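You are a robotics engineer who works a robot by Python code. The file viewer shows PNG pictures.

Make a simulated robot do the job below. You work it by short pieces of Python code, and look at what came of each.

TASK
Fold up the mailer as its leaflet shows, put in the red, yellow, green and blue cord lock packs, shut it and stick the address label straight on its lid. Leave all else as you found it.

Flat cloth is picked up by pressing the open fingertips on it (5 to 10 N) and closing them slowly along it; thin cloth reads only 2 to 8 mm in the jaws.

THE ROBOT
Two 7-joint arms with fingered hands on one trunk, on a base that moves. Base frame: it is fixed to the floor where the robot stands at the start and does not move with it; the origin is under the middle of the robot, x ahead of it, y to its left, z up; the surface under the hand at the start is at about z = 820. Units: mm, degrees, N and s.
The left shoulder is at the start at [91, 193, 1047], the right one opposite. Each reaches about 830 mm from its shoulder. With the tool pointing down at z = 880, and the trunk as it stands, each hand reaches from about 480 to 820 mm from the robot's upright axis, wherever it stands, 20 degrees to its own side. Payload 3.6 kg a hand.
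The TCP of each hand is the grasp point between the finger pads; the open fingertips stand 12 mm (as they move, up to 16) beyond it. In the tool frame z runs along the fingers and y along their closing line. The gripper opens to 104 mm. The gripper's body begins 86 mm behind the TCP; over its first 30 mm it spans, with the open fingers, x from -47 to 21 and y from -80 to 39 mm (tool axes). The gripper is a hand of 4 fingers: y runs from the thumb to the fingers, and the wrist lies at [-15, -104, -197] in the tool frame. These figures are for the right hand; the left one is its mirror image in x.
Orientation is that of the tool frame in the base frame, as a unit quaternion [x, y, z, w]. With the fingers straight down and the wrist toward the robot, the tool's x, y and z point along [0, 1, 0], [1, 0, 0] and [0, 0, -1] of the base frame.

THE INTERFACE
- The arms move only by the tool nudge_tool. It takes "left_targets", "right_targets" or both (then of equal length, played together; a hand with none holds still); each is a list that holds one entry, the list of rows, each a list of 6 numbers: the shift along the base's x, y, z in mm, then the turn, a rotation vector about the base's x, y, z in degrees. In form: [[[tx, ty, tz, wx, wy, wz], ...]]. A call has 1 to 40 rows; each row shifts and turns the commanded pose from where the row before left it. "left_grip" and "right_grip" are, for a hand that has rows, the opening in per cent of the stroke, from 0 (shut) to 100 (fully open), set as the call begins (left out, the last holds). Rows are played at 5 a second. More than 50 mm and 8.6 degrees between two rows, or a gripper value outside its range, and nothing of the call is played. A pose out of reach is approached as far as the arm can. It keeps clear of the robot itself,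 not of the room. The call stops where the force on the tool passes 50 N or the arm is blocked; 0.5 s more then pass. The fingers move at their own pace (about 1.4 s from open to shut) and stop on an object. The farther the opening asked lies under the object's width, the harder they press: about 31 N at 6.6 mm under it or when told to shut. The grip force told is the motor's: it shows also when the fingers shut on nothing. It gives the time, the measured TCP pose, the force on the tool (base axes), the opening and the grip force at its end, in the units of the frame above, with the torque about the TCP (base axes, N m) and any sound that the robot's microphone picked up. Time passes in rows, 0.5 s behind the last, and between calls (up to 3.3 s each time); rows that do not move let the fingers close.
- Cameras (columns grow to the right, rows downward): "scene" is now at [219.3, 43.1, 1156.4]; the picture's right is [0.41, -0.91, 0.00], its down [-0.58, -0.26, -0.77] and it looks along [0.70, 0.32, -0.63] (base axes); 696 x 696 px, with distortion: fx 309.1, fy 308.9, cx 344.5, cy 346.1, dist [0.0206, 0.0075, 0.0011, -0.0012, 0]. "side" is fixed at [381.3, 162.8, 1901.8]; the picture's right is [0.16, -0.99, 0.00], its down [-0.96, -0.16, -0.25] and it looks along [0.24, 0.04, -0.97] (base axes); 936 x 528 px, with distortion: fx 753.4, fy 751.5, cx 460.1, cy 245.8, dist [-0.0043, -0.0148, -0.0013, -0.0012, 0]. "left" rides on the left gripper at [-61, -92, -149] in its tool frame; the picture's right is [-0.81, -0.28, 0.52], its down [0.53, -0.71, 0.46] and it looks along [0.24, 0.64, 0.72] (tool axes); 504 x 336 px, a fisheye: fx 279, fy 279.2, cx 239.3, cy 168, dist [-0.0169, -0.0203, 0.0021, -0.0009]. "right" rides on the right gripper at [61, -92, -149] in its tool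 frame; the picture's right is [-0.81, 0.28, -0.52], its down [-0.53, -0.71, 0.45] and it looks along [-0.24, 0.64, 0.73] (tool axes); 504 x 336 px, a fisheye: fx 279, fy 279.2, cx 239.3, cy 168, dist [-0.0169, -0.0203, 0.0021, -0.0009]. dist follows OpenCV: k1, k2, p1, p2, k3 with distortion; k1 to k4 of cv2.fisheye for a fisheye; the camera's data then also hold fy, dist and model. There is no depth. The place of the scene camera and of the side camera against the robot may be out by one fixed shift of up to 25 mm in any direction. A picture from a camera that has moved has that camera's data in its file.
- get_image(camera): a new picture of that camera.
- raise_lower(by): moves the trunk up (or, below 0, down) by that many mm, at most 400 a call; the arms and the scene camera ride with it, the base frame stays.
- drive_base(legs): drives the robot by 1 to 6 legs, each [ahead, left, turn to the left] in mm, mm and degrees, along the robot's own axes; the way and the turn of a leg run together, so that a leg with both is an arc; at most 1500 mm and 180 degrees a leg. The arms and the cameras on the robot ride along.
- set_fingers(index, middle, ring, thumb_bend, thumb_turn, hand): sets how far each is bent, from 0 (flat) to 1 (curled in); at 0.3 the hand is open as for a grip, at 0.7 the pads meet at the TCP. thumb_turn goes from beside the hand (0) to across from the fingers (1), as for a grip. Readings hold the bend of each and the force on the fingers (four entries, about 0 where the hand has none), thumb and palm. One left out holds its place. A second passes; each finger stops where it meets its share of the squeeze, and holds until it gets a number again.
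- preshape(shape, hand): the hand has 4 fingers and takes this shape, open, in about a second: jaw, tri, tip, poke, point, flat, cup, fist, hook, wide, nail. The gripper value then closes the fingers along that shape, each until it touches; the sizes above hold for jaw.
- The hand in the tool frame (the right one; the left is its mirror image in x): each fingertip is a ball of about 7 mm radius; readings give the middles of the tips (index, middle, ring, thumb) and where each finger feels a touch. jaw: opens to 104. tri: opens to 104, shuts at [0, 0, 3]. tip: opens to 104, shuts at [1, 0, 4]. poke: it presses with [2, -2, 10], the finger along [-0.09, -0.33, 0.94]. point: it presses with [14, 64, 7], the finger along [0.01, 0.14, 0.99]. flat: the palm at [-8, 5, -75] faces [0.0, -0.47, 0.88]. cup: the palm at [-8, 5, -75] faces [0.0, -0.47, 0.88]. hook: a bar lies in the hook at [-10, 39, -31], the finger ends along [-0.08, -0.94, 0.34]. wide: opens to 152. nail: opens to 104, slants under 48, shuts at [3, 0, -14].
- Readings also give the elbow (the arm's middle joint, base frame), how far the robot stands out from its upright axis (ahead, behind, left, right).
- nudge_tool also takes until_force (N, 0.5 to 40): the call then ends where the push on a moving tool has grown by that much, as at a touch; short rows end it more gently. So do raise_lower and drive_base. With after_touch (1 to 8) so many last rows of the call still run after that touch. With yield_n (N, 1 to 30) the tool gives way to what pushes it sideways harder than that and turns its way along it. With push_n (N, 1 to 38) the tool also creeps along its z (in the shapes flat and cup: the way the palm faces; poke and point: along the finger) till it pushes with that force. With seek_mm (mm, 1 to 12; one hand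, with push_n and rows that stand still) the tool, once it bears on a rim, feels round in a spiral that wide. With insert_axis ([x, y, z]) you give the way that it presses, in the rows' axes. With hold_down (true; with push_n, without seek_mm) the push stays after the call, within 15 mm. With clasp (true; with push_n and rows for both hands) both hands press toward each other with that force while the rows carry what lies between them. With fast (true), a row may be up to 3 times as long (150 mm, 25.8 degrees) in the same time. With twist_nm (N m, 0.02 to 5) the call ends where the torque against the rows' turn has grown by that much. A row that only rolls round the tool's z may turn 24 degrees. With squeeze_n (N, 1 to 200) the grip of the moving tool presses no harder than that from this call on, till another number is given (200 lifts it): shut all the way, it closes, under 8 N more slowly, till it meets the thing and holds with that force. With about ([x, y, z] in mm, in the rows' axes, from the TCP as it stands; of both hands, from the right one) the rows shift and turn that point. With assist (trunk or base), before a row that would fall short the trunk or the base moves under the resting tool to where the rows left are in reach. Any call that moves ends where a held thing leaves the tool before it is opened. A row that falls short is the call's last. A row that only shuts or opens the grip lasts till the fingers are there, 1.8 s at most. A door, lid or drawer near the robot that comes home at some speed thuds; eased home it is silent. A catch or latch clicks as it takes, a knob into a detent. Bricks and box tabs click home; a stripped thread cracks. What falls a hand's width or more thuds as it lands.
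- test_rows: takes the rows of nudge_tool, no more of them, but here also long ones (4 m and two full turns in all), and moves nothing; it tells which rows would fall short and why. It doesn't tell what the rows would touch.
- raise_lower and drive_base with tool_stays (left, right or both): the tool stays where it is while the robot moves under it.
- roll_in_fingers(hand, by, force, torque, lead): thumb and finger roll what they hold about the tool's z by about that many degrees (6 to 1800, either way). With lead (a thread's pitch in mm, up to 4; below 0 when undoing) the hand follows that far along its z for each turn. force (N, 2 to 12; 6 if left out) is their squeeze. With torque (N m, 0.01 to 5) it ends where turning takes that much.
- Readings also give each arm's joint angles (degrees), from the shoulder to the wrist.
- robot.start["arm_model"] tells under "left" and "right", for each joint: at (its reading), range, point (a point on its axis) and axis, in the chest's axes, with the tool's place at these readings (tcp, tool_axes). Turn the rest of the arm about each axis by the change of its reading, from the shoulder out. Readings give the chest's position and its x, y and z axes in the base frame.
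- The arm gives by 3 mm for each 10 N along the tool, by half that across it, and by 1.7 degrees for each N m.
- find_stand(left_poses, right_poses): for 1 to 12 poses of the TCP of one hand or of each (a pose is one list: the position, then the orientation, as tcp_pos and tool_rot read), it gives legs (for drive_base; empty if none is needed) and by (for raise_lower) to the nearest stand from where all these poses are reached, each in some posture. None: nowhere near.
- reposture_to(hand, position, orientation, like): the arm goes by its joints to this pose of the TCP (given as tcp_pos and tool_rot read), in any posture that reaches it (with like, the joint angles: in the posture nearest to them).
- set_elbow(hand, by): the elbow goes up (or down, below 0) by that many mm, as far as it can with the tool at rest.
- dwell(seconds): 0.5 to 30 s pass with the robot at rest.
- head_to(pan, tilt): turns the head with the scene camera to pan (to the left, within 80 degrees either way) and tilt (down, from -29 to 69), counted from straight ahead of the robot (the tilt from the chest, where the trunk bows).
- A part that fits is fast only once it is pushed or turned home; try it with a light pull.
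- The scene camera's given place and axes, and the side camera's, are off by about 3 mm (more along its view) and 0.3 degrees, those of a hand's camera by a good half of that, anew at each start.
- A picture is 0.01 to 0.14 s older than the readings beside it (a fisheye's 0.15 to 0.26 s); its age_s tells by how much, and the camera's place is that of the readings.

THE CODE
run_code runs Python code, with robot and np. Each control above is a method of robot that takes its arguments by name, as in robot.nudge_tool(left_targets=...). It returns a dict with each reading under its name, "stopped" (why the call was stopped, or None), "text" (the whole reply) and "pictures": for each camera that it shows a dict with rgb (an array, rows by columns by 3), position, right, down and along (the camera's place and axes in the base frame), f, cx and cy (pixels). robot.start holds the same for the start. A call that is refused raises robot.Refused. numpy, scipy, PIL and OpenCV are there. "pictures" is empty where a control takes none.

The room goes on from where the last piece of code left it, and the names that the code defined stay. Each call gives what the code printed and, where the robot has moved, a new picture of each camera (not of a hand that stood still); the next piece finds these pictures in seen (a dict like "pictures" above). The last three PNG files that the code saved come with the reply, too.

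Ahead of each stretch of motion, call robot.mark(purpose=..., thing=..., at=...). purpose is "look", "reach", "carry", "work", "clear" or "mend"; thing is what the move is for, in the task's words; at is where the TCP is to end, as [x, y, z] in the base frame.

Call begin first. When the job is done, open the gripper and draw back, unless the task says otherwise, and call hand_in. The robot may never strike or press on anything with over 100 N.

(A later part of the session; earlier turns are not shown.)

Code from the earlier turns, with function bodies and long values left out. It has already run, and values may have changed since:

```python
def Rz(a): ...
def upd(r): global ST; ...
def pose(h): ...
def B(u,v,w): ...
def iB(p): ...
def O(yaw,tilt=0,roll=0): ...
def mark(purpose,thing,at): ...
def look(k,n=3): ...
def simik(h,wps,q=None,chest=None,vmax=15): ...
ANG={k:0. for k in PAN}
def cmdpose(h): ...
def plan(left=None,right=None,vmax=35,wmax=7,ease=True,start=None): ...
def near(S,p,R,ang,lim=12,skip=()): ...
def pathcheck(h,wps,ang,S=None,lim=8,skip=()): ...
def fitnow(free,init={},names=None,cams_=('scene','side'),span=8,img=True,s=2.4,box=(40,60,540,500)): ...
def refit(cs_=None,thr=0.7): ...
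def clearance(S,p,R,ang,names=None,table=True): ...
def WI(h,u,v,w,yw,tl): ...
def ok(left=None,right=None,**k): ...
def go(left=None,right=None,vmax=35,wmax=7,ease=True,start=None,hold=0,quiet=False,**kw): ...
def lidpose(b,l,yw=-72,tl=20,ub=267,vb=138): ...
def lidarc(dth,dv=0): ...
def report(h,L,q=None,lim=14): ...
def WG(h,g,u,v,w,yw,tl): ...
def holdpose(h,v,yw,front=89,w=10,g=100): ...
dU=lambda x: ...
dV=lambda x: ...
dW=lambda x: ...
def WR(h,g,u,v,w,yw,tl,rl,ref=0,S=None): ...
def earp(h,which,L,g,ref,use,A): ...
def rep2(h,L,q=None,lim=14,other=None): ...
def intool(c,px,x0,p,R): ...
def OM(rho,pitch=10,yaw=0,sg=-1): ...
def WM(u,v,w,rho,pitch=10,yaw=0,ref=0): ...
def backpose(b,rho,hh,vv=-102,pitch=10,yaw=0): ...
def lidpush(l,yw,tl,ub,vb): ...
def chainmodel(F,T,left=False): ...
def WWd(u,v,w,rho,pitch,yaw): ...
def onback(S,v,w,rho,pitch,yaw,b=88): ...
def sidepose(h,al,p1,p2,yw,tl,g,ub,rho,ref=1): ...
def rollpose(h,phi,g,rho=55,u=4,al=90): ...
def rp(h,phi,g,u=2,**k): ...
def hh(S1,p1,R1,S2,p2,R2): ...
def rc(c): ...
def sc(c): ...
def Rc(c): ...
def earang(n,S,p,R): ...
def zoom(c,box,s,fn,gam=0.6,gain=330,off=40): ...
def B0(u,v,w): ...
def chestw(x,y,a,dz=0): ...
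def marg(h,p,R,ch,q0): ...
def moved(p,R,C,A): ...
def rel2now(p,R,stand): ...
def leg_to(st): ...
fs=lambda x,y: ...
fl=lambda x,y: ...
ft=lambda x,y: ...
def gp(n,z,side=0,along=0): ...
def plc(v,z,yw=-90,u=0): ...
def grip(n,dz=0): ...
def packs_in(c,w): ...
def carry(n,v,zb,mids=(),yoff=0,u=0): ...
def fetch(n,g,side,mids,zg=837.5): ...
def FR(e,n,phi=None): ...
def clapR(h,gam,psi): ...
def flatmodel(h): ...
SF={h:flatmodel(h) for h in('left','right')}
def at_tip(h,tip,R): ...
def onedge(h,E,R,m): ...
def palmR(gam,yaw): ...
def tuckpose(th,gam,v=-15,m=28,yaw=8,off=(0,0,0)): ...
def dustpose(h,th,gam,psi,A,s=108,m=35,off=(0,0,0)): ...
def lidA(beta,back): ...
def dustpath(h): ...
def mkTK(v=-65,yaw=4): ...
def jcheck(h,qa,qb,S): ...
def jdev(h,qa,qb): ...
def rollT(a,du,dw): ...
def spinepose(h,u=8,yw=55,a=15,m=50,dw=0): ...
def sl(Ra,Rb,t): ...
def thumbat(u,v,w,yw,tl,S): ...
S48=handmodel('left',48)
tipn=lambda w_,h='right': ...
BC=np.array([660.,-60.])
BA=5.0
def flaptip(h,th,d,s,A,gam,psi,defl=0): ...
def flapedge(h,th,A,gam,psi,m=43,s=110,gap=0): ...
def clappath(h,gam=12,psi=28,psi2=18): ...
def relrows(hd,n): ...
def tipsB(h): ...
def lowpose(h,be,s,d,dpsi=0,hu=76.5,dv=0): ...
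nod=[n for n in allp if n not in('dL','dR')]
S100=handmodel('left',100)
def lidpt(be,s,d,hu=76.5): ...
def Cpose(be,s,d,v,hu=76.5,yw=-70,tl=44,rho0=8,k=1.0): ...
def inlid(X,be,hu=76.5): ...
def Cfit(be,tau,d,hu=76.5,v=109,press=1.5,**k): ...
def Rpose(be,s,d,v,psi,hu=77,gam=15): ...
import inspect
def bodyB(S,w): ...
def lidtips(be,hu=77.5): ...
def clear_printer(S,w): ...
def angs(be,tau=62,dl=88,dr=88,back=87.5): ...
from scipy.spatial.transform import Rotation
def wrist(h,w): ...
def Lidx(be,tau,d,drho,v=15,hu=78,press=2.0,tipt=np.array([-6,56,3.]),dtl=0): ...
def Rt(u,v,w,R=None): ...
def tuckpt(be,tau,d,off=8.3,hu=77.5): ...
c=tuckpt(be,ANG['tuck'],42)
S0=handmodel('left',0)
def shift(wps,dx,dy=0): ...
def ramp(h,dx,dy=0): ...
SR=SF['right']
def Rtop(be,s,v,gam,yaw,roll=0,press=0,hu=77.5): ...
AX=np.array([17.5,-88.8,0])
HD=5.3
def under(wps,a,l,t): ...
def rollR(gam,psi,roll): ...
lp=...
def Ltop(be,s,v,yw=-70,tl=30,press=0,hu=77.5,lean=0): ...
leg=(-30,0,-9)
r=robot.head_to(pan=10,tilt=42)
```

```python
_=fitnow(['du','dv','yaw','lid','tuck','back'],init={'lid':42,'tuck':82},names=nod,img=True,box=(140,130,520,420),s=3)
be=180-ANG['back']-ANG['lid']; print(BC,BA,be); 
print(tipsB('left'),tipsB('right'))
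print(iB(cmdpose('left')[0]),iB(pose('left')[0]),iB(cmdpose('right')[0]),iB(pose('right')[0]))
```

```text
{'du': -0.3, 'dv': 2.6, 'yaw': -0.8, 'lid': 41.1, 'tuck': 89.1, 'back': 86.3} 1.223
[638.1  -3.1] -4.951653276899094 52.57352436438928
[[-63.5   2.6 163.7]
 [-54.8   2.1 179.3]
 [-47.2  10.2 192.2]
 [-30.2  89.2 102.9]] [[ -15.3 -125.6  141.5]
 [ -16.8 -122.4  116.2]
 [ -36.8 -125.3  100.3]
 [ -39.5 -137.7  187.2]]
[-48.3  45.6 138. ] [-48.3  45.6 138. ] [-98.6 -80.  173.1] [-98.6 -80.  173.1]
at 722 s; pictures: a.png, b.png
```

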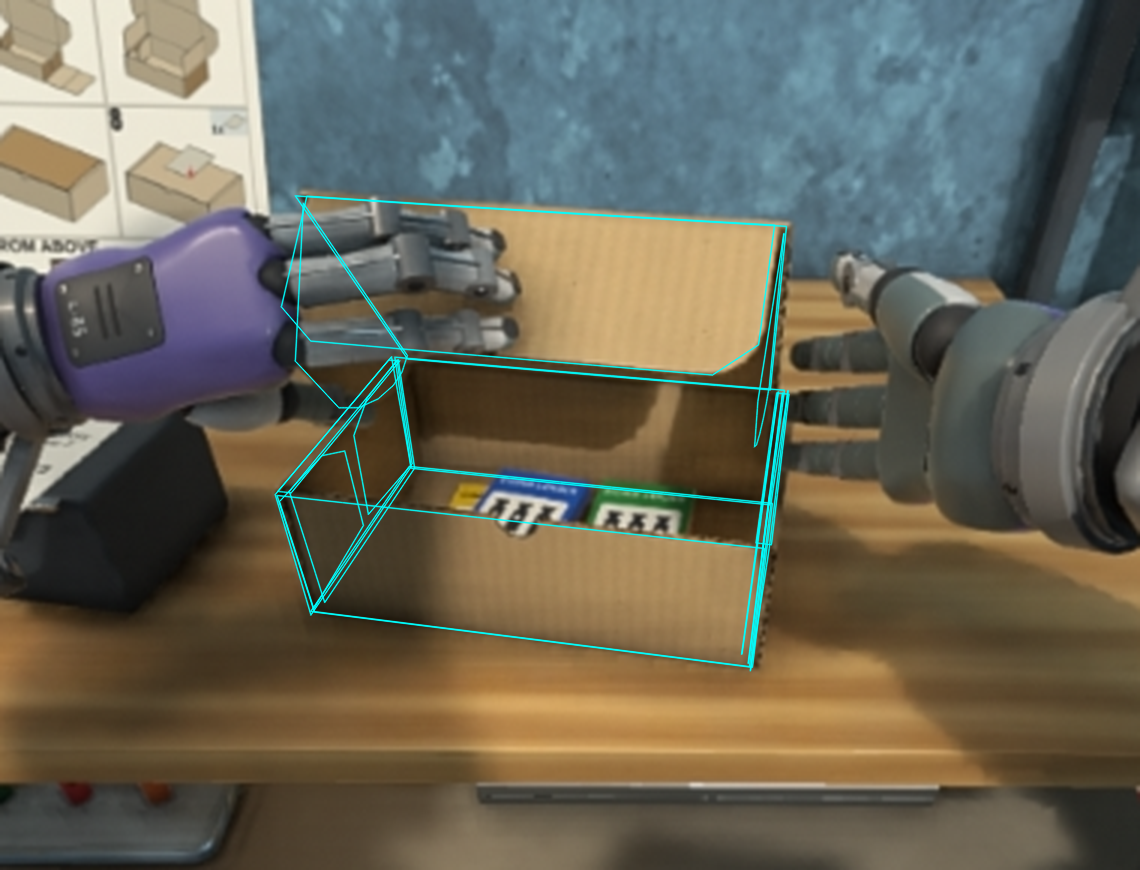

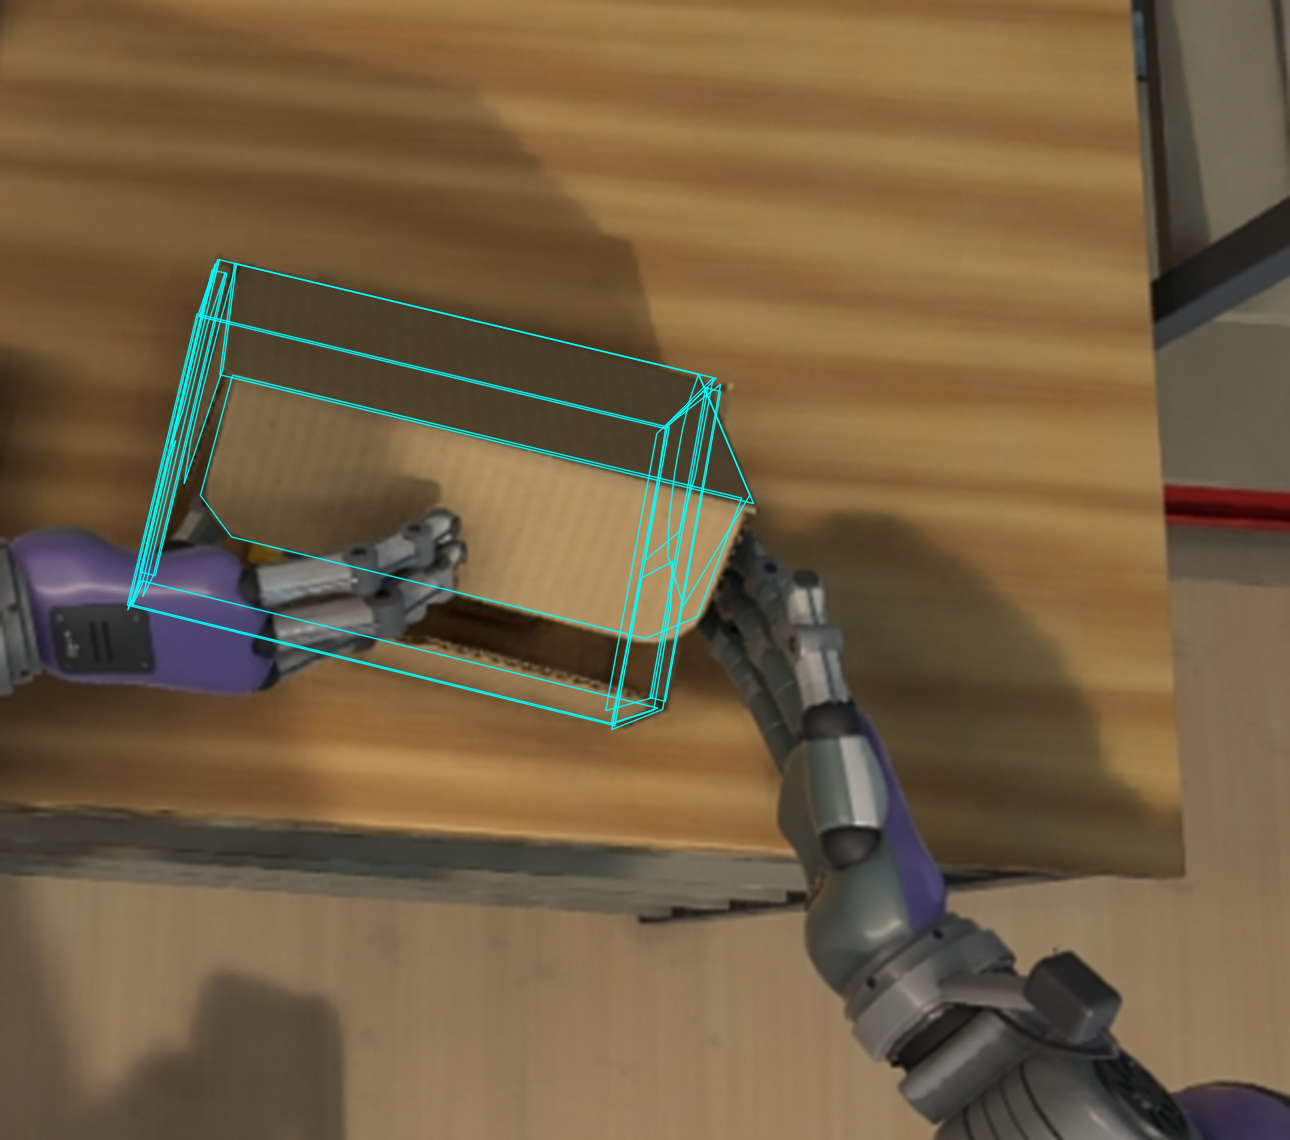

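```python
ANG['dR']=86; ANG['dL']=86
R=clapR('right',12,29); RT=R
c=tuckpt(50,88,42,hu=78.5); print(c)
wp=[Rt(-28,-133,132,R),Rt(c[0]-9,-130,c[1]+12,R),Rt(c[0]-9,-55,c[1]+12,R),Rt(c[0]-2,-40,c[1]-3,R)+(8,)]
print(simik('right',[w[:2] for w in wp]), pathcheck('right',[w[:2] for w in wp],ANG,SF['right'],lim=6))
pL,RL=cmdpose('left')[:2]
lw=[(pL+Rz(BA)@np.array([-3,3,-5.]),RL)]
print(hh(S100,*lw[0],SF['right'],*wp[-1][:2]))
mark('reach','mailer tuck flap',wp[-1][0])
r=go(left=lw,right=wp,vmax=22,wmax=5,hold=1)
```

```text
[-55.5 169.8]
right near: {'tuck': (-2, 1, 0.93)}
(array([ 87.,   2., -41., 125.,  22., -93., 136.]), np.float64(0.0), array([ 325., -298.,  871.])) {'tuck': (-2, 1, 0.93)}
(29, 0, 1)
t 725.0 stopped: None
left tcp [591.4  49.5 952.1] box [-51.   48.4 132.1] F [-0.5 -0.5 -0.2] w 99.9 jaw ff [0.4, 0.0, 0.0, 0.1, 0.0, 0.0]
   tips(box) [[-64.8, 7.5, 155.6], [-57.6, 4.8, 173.3], [-50.1, 12.9, 186.2], [-32.9, 92.1, 97.1]] q [66.0, 50.0, -15.0, 95.0, 133.0, -54.0, -110.0] elb [238. 319. 886.]
right tcp [ 503.8   18.7 1043.7] box [-135.6   10.2  223.7] F [-0.7 -0.3  0.7] w 0.0 flat ff [0.0, 1.3, 0.0, 0.1, 0.0, 0.0]
   tips(box) [[-55.5, -41.8, 193.8], [-56.5, -37.8, 168.4], [-76.9, -41.4, 152.5], [-80.5, -50.9, 239.7]] q [101.0, 14.0, -54.0, 125.0, 30.0, -84.0, 154.0] elb [ 349. -363.  939.]
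  > left_touch: [[-6.4, 45.9, 8.7], -, -, -]
  > right_touch: [-, [-15.1, 113.9, -19.5], -, -]
  > left joints allow a turn about the tool's z of: [130.0, -100.0]
  > right joints allow a turn about the tool's z of: [60.0, -360.0]
at 725 s; pictures: scene, right, left, side
```

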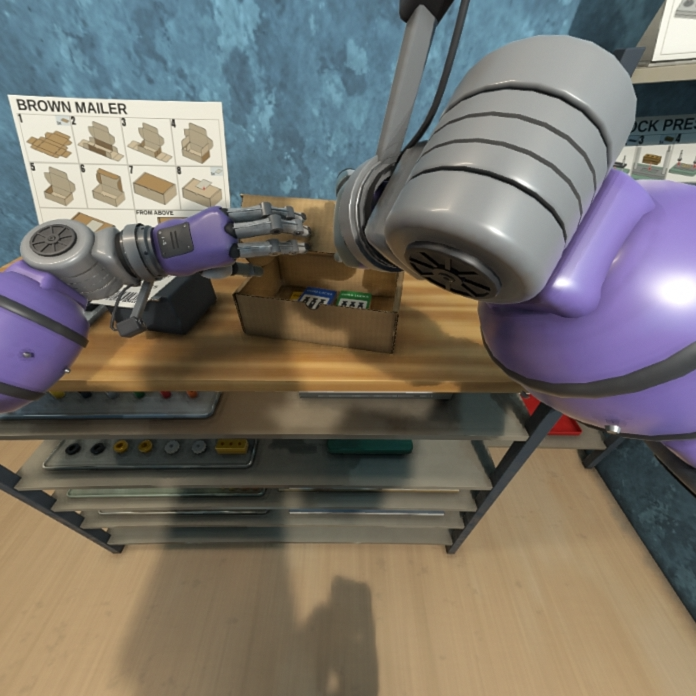

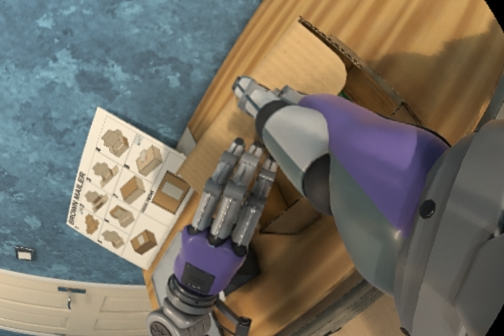

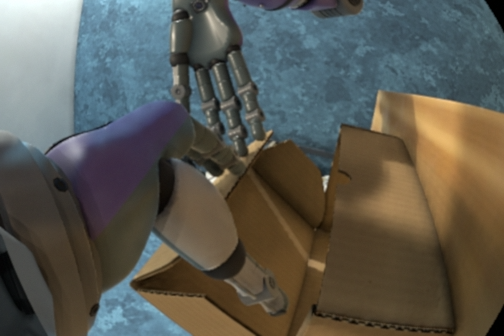

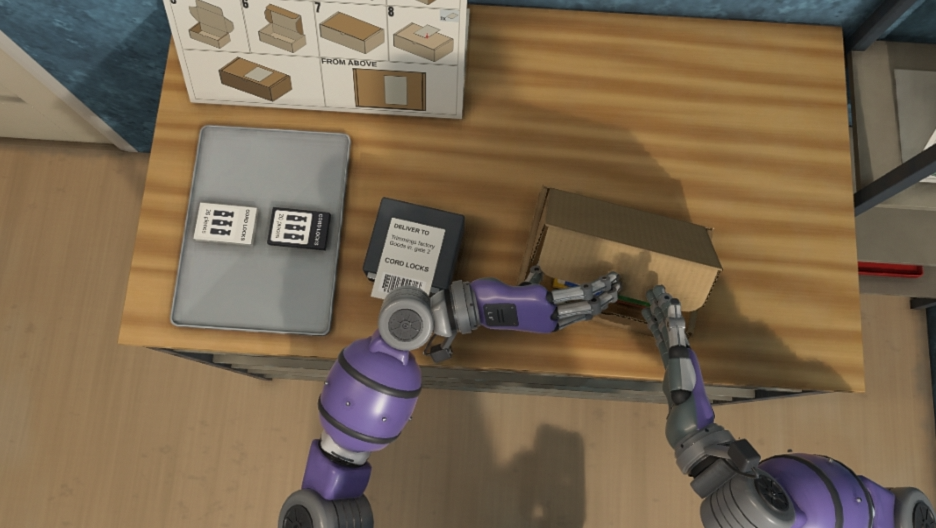

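```python
A=angs(52,92,87,87,86.8); ANG.update(A)
pL,RL=cmdpose('left')[:2]
top=Ltop(52,100,10,-68,20,lean=8,hu=79)
nrm=Rz(BA)@np.array([np.sin(np.radians(52)),0,np.cos(np.radians(52))])
w1=[(B(-63,92,137),RL),(B(-58,130,185),sl(RL,top[1],0.35)),(B(-35,125,232),sl(RL,top[1],0.6))]
w2=[(B(10,80,232),sl(RL,top[1],0.85)),(top[0]+nrm*22+[0,0,10],top[1]),(top[0]+nrm*4,top[1])]
print(pathcheck('left',w1,ANG,S100,lim=10))
print(simik('left',w1+w2), iB(top[0]))
prev=w1[-1]
for k,w in enumerate(w2):
    for t in (0.25,0.5,0.75,1):
        p=prev[0]+t*(w[0]-prev[0]); R=sl(prev[1],w[1],t)
        print(k,t,near(S100,p,R,ANG,lim=10),near(S48,p,R,ANG,lim=10),near(S0,p,R,ANG,lim=10),hh(S100,p,R,SF['right'],*cmdpose('right')[:2])[0],hh(S0,p,R,SF['right'],*cmdpose('right')[:2])[0])
    prev=w
```

```text
left near: {'tuck': (7, 0, 0.0)}
{'tuck': (7, 0, 0.0)}
(array([119.,  26., -43.,  46., 100., -87., -47.]), np.float64(0.0), array([ 388.,  193., 1036.])) [ 27.2   4.  164.1]
0 0.25 {} {} {} 111 138
0 0.5 {} {} {} 107 131
0 0.75 {} {} {} 104 124
0 1 {} {} {} 104 119
1 0.25 {'lid': (2, 3), 'tuck': (6, 3), 'dL': (4, 3)} {} {} 96 105
1 0.5 {'lid': (2, 3), 'tuck': (9, 22)} {} {} 93 95
1 0.75 {'lid': (2, 3)} {} {} 96 90
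1 1 {'lid': (2, 3)} {} {} 104 90
2 0.25 {'lid': (-4, 3)} {'lid': (9, 3)} {} 100 87
2 0.5 {'lid': (-6, 3)} {'lid': (3, 3)} {} 96 84
2 0.75 {'lid': (-8, 22)} {'lid': (-3, 3)} {'lid': (9, 3)} 93 80
2 1 {'lid': (-9, 23), 'tuck': (9, 24)} {'lid': (-7, 3)} {'lid': (2, 3)} 90 77
at 725 s; pictures: none, as the robot has not moved
```

```python
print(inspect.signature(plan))
mark('reach','mailer lid (press it down from above)',w2[-1][0])
r=go(left=w1,vmax=22,wmax=6,quiet=True)
print(r['stopped'],r['left_finger forces'],r['right_finger forces'])
if r['stopped'] is None:
    r=go(left=[w2[0]+(10,),w2[1]+(18,),w2[2]+(9,)],vmax=18,wmax=6,left_grip=0,hold=1)
```

```text
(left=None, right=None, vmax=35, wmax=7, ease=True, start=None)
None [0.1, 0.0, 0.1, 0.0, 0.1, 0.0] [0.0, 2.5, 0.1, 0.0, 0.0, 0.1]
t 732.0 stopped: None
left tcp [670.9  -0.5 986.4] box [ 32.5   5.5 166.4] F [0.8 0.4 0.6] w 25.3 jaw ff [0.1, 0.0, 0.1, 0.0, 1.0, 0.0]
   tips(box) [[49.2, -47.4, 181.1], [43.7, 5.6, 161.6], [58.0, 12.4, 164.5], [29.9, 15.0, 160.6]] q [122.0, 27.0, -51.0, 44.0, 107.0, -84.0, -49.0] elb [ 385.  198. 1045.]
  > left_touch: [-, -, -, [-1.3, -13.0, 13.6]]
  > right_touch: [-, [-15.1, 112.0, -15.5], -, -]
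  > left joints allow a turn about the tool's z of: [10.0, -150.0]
at 732 s; pictures: scene, left, side
```

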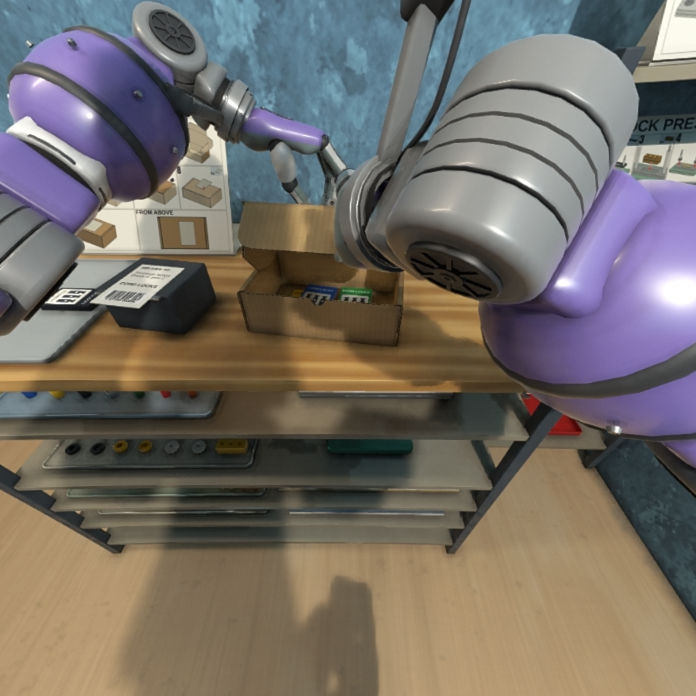

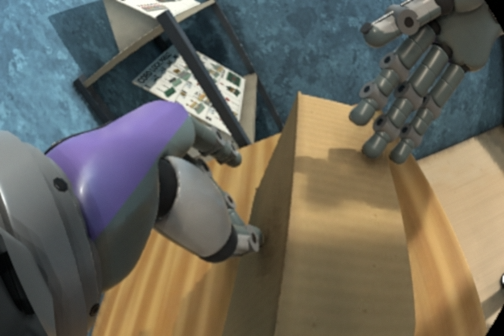

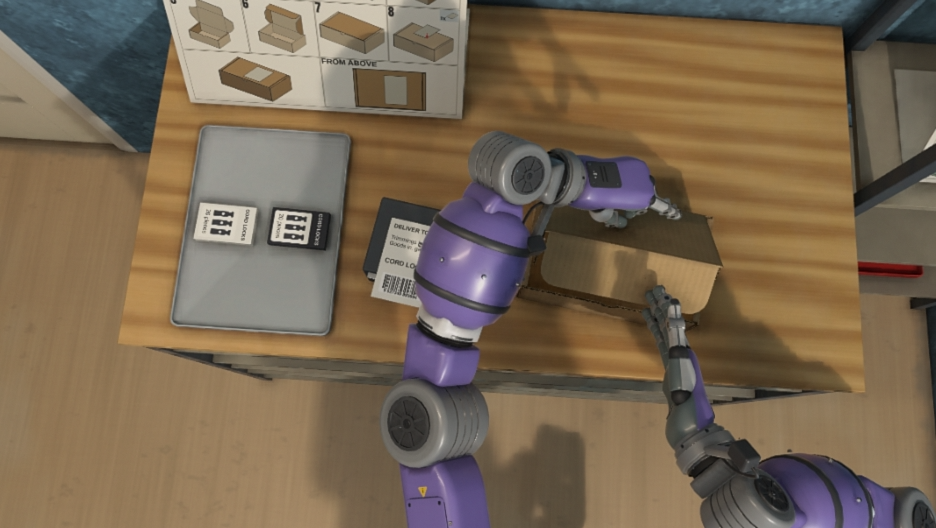

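```python
print(r['left_bend'],r['left_fingertips'],r['left_finger_force'],r['right_finger forces'])
_=fitnow(['du','dv','yaw','lid','tuck','back'],init={'lid':41,'tuck':92,'du':6,'yaw':2},names=nod,img=True,box=(200,150,460,400),s=4,span=10)
be=180-ANG['back']-ANG['lid']; print(BC,BA,be); 
print(tipsB('left'),tipsB('right'))
```

```text
[0.32, 0.71, 0.71, 0.68, 1.0] [[-6.1, 57.0, 2.8], [11.0, 2.9, 4.4], [26.3, 3.4, -0.6], [1.9, -11.0, 2.5]] 0.2 [0.0, 1.0, 0.0, 0.1, 0.0, 0.0]
{'du': 10.8, 'dv': -2.3, 'yaw': 1.5, 'lid': 43.9, 'tuck': 81.0, 'back': 87.8} 1.175
[648.6  -6.3] -3.4426477986942916 48.36712633040861
[[ 37.2 -46.2 181.1]
 [ 33.1   7.  161.6]
 [ 47.6  13.4 164.5]
 [ 19.5  16.7 160.6]] [[-67.7 -37.9 193.1]
 [-70.3 -33.5 168.3]
 [-89.2 -37.  151.9]
 [-92.7 -46.3 239.2]]
at 734 s; pictures: a.png, b.png
```

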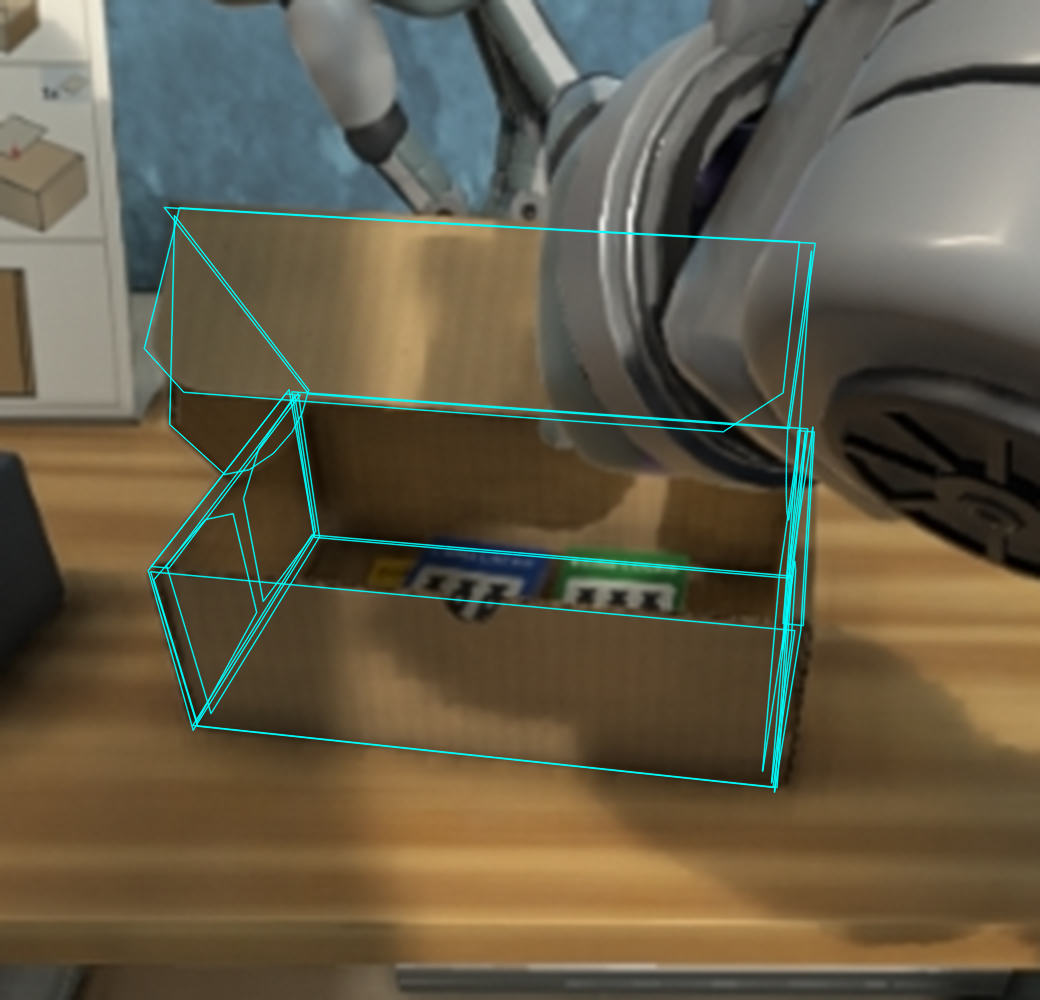

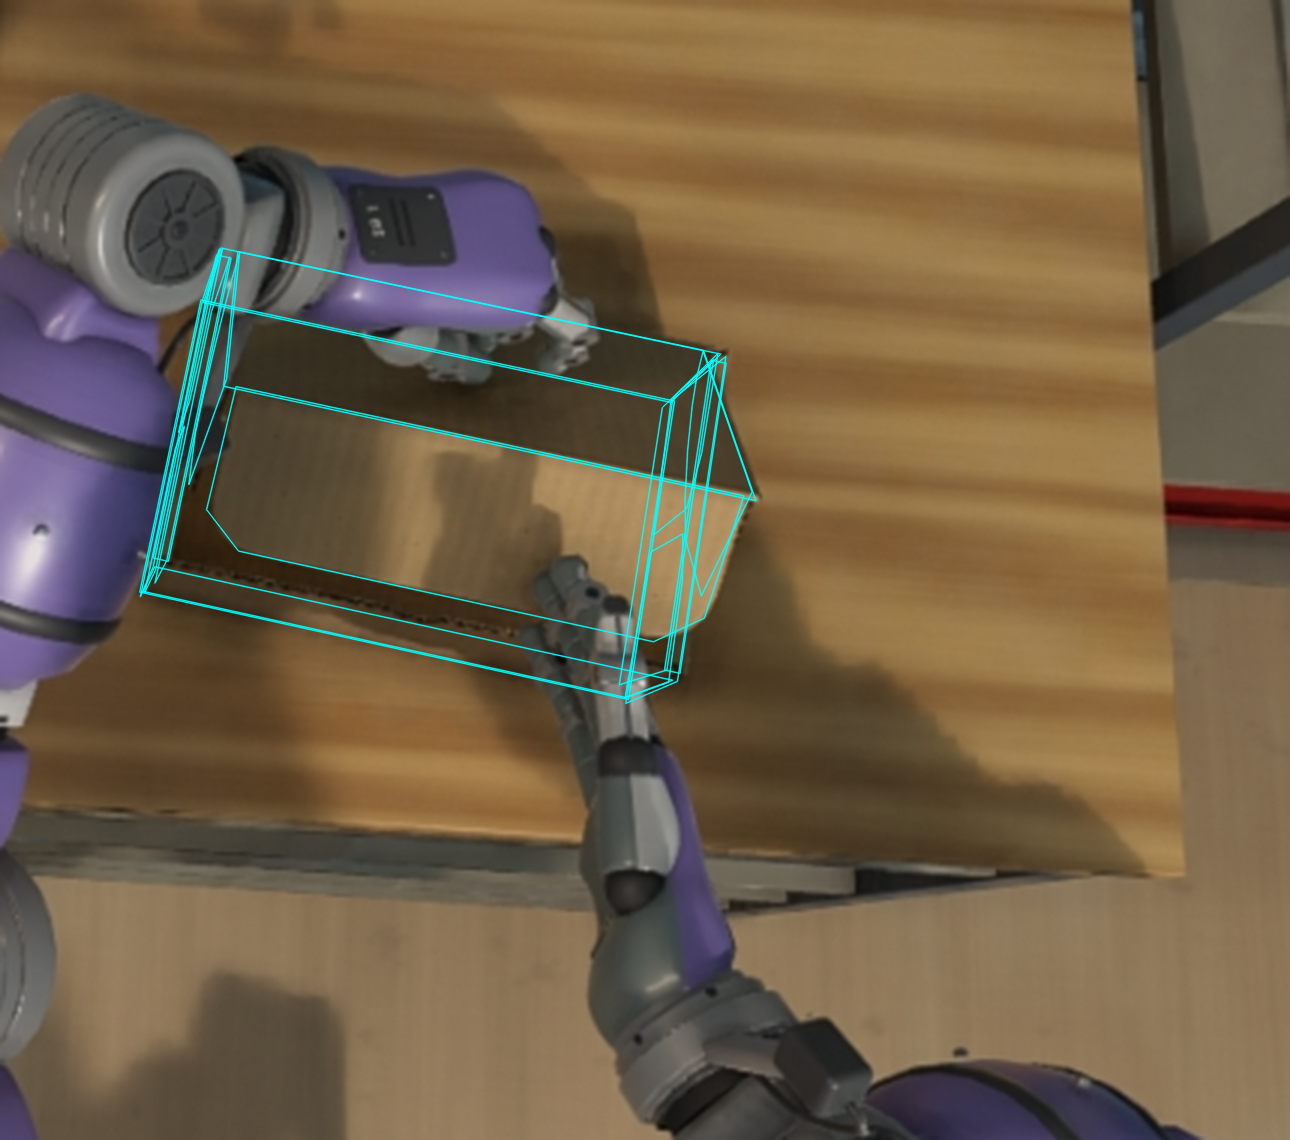

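```python
def arcL(dbe,ds=0,hu=78.5,base=None):
    p,R=(base or cmdpose('left'))[:2]
    tt=np.array([1.9,-11,2.5]); T=iB(p+R@tt)
    x,y=T[0]-hu,T[2]-75; rr=np.hypot(x,y)+ds; a=np.arctan2(y,-x)-np.radians(dbe)
    return (B(hu-rr*np.cos(a),T[1],75+rr*np.sin(a))-R@tt,R)
def dense(pts,n):
    pts=np.array(pts,float); t=np.linspace(0,len(pts)-1,n+1)[1:]
    return np.array([np.interp(t,np.arange(len(pts)),pts[:,k]) for k in range(pts.shape[1])]).T
t0=iB(cmdpose('right')[0]+cmdpose('right')[1]@SR[1,:3]); print(t0)
n=12
D=dense([[0,t0[0],t0[1],t0[2]],[6,-69.5,-31,147.6],[14,-70.5,-28,123],[17,-70,-27,115]],n)
lw=[arcL(d[0]) for d in D]; rw=[Rt(d[1],d[2],d[3],RT) for d in D]
pl=plan(left=lw,right=rw,vmax=40,wmax=7,ease=False)
print(type(pl), [np.shape(x) if not isinstance(x,dict) else {k:np.shape(v) for k,v in x.items()} for x in (pl if isinstance(pl,(tuple,list)) else [pl])])
print(simik('right',rw),simik('left',lw))
```

```text
[-69.2 -34.7 167.2]
<class 'dict'> [{'left_targets': (1, 2, 6), 'right_targets': (1, 2, 6)}]
(array([ 77.,   2., -44., 125.,  14., -86., 133.]), np.float64(0.0), array([ 291., -296.,  830.])) (array([114.,  33., -47.,  58., 105., -82., -43.]), np.float64(0.0), array([ 375.,  225., 1014.]))
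at 734 s; pictures: none, as the robot has not moved
```

```python
mark('work','mailer lid and tuck flap (shut it)',lw[-1][0])
r=go(left=lw,right=rw,vmax=40,wmax=7,ease=False,hold=2)
cs=look('scene',1); zoom(cs,(210,190,430,370),5,'z1.png')
```

```text
t 735.5 stopped: None
left tcp [648.6  -0.4 967.1] box [ -0.4   5.9 147.1] F [ 1.2 -0.4  0.9] w 0.2 jaw ff [0.1, 0.1, 0.1, 0.0, 4.6, 0.0]
   tips(box) [[-3.2, -6.6, 145.5], [10.8, 5.7, 142.3], [26.7, 11.5, 144.9], [-1.4, 7.3, 145.0]] q [116.0, 33.0, -50.0, 58.0, 108.0, -81.0, -43.0] elb [ 374.  227. 1019.]
right tcp [502.4  21.5 990.3] box [-147.7   19.   170.3] F [-1.8 -0.3  1.6] w 0.0 flat ff [0.0, 2.5, 0.0, 0.0, 0.0, 0.0]
   tips(box) [[-69.0, -34.8, 139.9], [-70.6, -32.1, 113.6], [-90.4, -33.5, 98.6], [-94.1, -43.7, 185.7]] q [91.0, 14.0, -56.0, 126.0, 21.0, -80.0, 151.0] elb [ 328. -361.  888.]
  > left_mean force: [0.9, 0.15, 0.94]
  > left_touch: [-, -, -, [-0.1, -1.3, 6.4]]
  > right_mean force: [-2.28, -0.69, 1.27]
  > right_touch: [-, [-7.3, 114.1, -18.3], -, -]
  > left joints allow a turn about the tool's z of: [20.0, -170.0]
  > right joints allow a turn about the tool's z of: [70.0, -90.0]
at 736 s; pictures: scene, right, left, side, z1.png
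```

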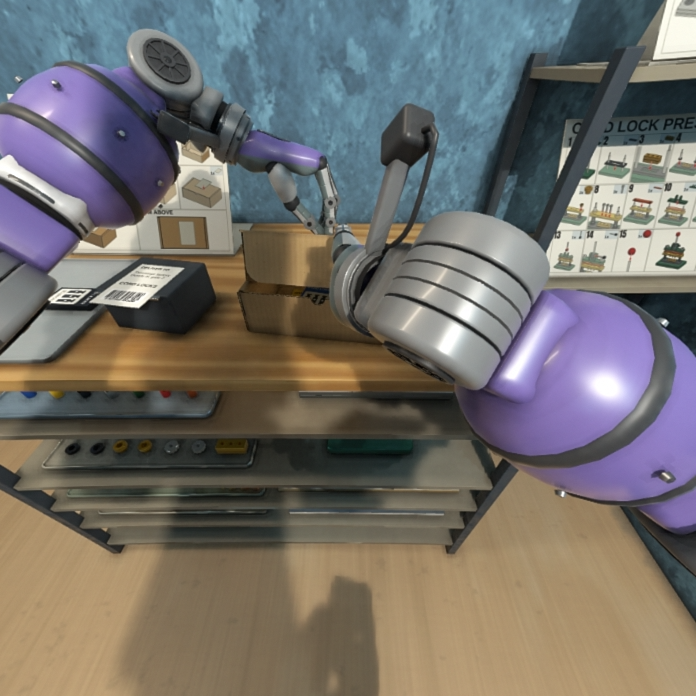

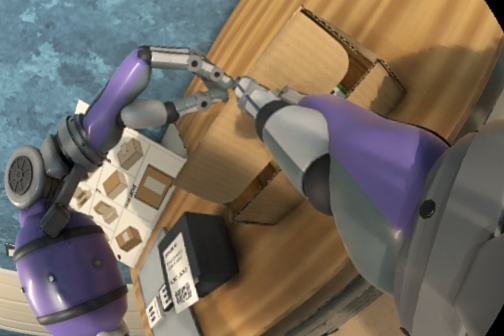

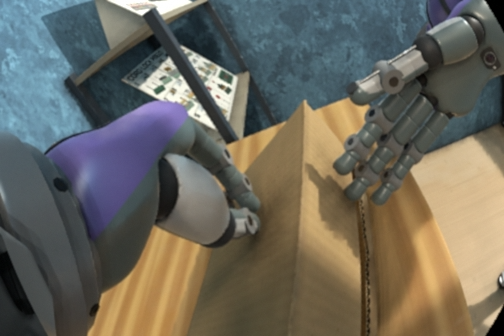

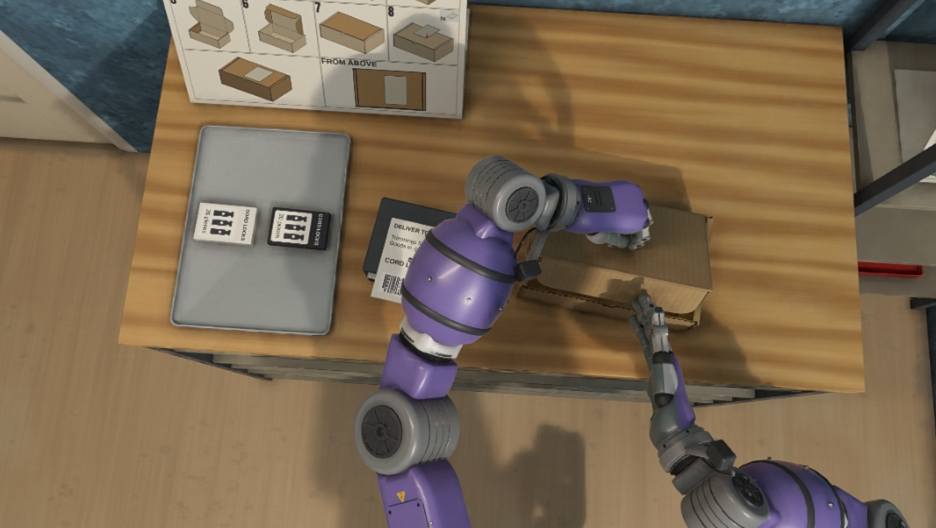

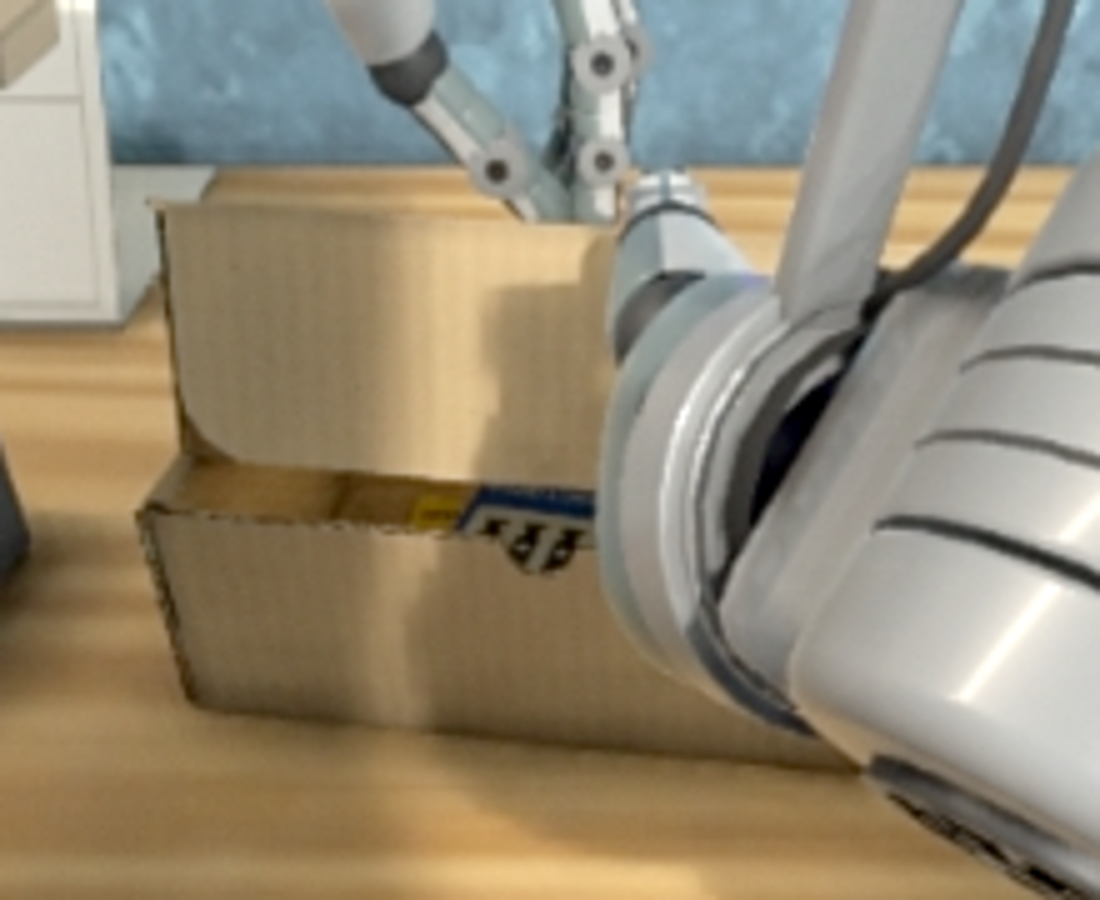

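```python
_=fitnow(['du','dv','yaw','lid','tuck'],init={'lid':58,'tuck':102},names=nod,img=True,box=(200,150,460,400),s=4,span=8)
be=180-ANG['back']-ANG['lid']; print(BC,BA,be); 
print(tipsB('left'),tipsB('right'))
print('edge',tuckpt(be,ANG['tuck'],70,off=0,hu=78.5))
zoom(look('side',1),(500,190,740,350),5,'z1.png')
```

```text
{'du': -2.4, 'dv': -0.7, 'yaw': 0.7, 'lid': 57.9, 'tuck': 104.6} 0.966
[646.2  -6.8] -2.7049202908420575 34.2915144408267
[[ -0.9  -5.9 145.5]
 [ 13.3   6.2 142.3]
 [ 29.2  11.8 144.9]
 [  1.1   7.9 145. ]] [[-67.  -33.3 139.9]
 [-68.6 -30.5 113.6]
 [-88.4 -31.7  98.6]
 [-92.3 -41.8 185.7]]
edge [-68.2  93. ]
at 736 s; pictures: a.png, b.png, z1.png
```

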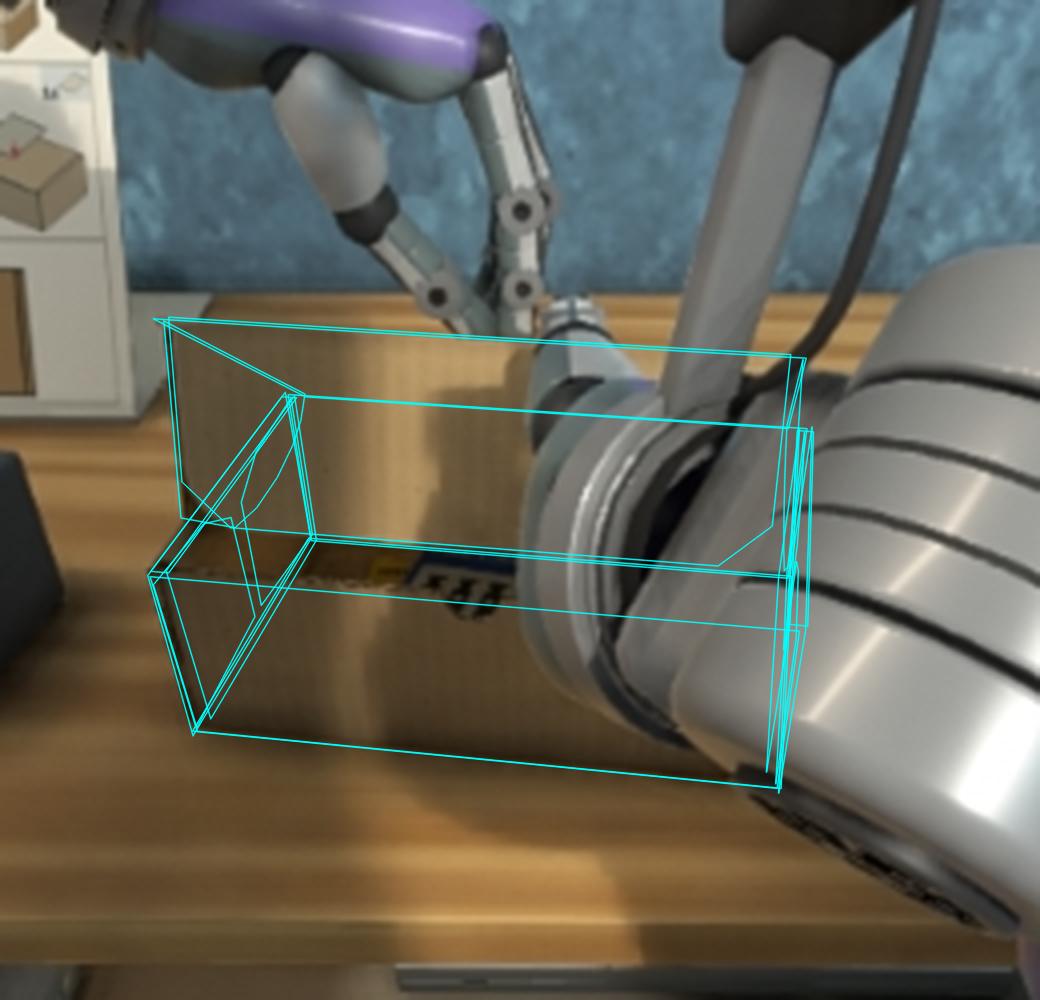

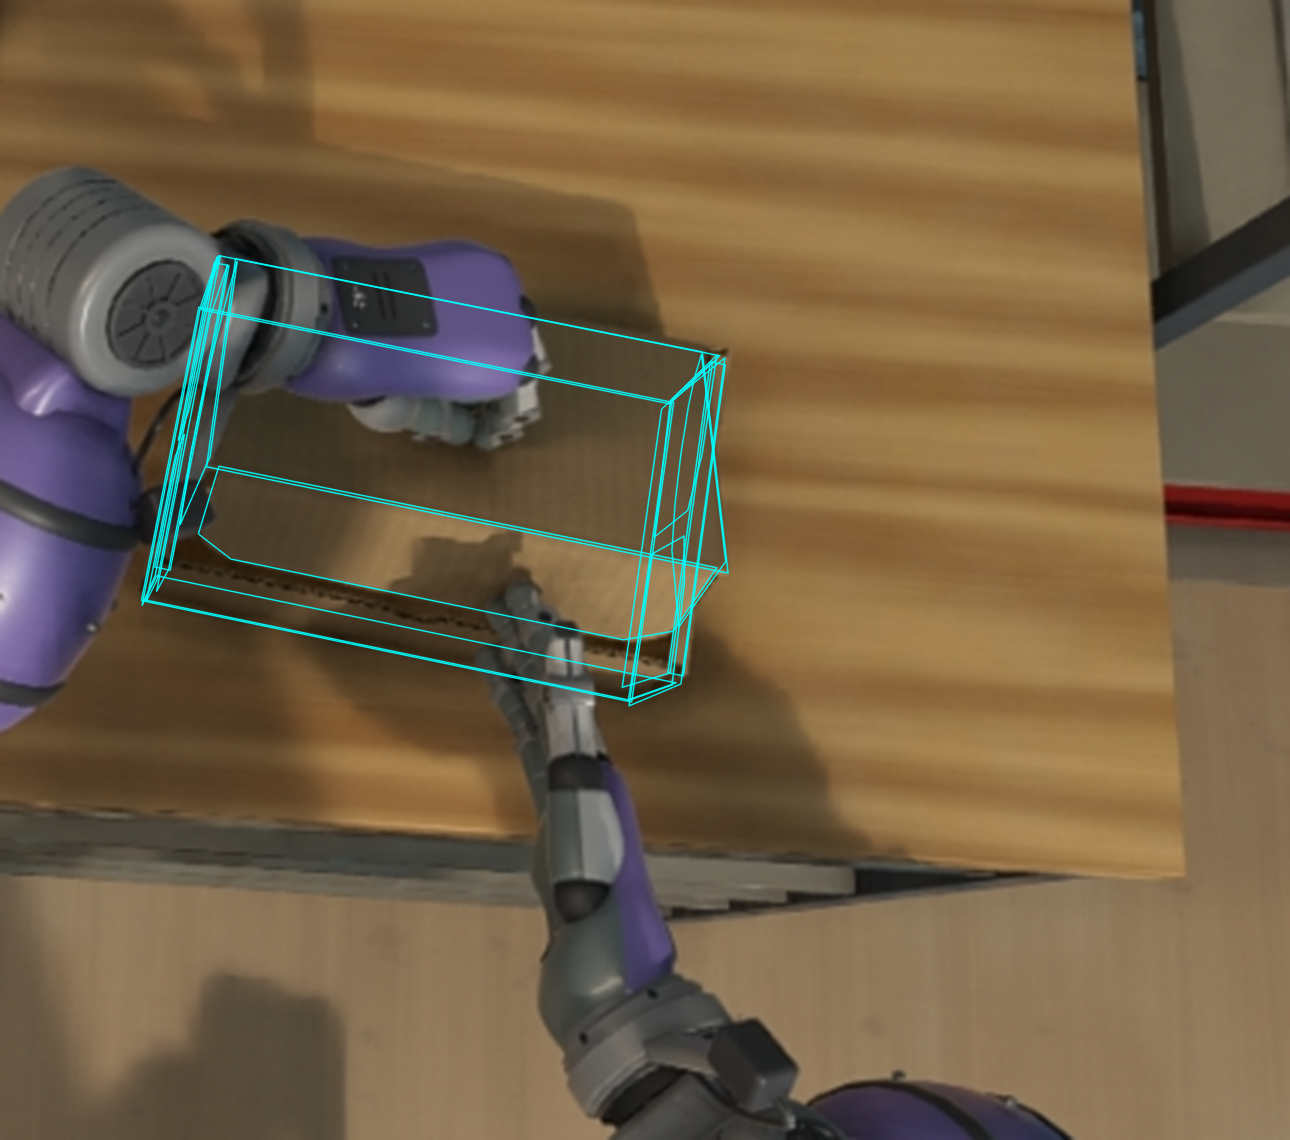

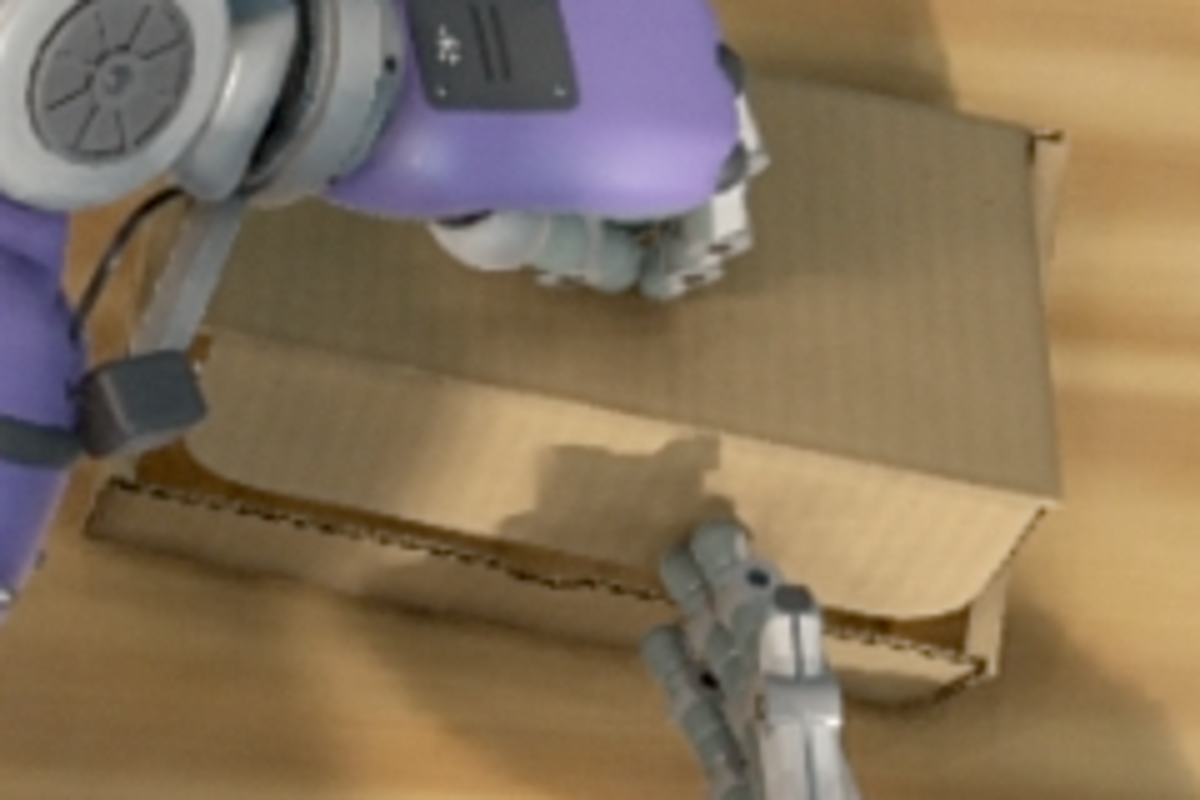

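```python
lw=[arcL(1.5),arcL(5.5),arcL(12)]
rw=[Rt(-66,-29,111,RT),Rt(-66.5,-29,105,RT),Rt(-71,-29,102,RT)]
def rows_sync(lw,rw,ns):
    # rows with both hands in step: ns rows per segment
    out={}
    for h,W in (('left',lw),('right',rw)):
        if W is None: continue
        p,R=cmdpose(h)[:2]; rows=[]
        for w,n in zip(W,ns):
            dp=(w[0]-p)/n; dr=np.degrees(Rotation.from_matrix(w[1]@R.T).as_rotvec())/n
            rows+= [list(map(float,np.r_[dp,dr]))]*n; p,R=w[:2]
        out[h+'_targets']=[rows]
    return out
# two short calls keep the hands in step
mark('work','mailer lid and tuck flap (shut it)',lw[-1][0])
r=go(left=lw[:2],right=rw[:2],vmax=2.5,ease=False,quiet=True)
print(r['stopped'],r['left_finger forces'],r['right_finger forces'],r['left_contact_force'],r['right_contact_force'])
r=go(left=lw[2:],right=rw[2:],vmax=2.5,ease=False,hold=2)
zoom(look('side',1),(500,190,740,350),5,'z1.png')
zoom(look('scene',1),(210,190,430,370),5,'z2.png')
```

```text
None [0.0, 0.0, 0.0, 0.0, 0.0, 0.0] [0.0, 3.2, 0.0, 0.0, 0.0, 0.0] [2.8, -1.4, 2.5] [-3.4, 0.8, -0.1]
t 738.7 stopped: None
left tcp [638.1  -0.4 955.2] box [ -8.4   6.  135.2] F [ 5.5  2.3 10.3] w 0.2 jaw ff [0.0, 0.1, 0.0, 0.0, 0.1, 0.0]
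   tips(box) [[-12.0, -5.1, 134.8], [0.7, 5.8, 131.4], [18.7, 11.5, 133.1], [-8.2, 2.9, 136.2]] q [112.0, 36.0, -49.0, 64.0, 108.0, -79.0, -42.0] elb [ 366.  241. 1004.]
right tcp [500.5  22.1 978.9] box [-146.9   22.   158.9] F [-2.2  0.1  0.9] w 0.0 flat ff [0.0, 2.3, 0.0, 0.0, 0.1, 0.0]
   tips(box) [[-69.3, -33.5, 128.8], [-69.9, -31.3, 103.2], [-90.8, -32.1, 87.6], [-94.6, -41.5, 174.8]] q [90.0, 14.0, -57.0, 126.0, 20.0, -80.0, 151.0] elb [ 317. -361.  880.]
  > left_mean force: [5.79, 1.0, 9.86]
  > right_mean force: [-0.98, 0.37, 0.91]
  > right_touch: [-, [-4.3, 113.5, -17.7], -, -]
  > left joints allow a turn about the tool's z of: [30.0, -180.0]
  > right joints allow a turn about the tool's z of: [70.0, -90.0]
at 739 s; pictures: scene, right, left, side, z1.png, z2.png
```

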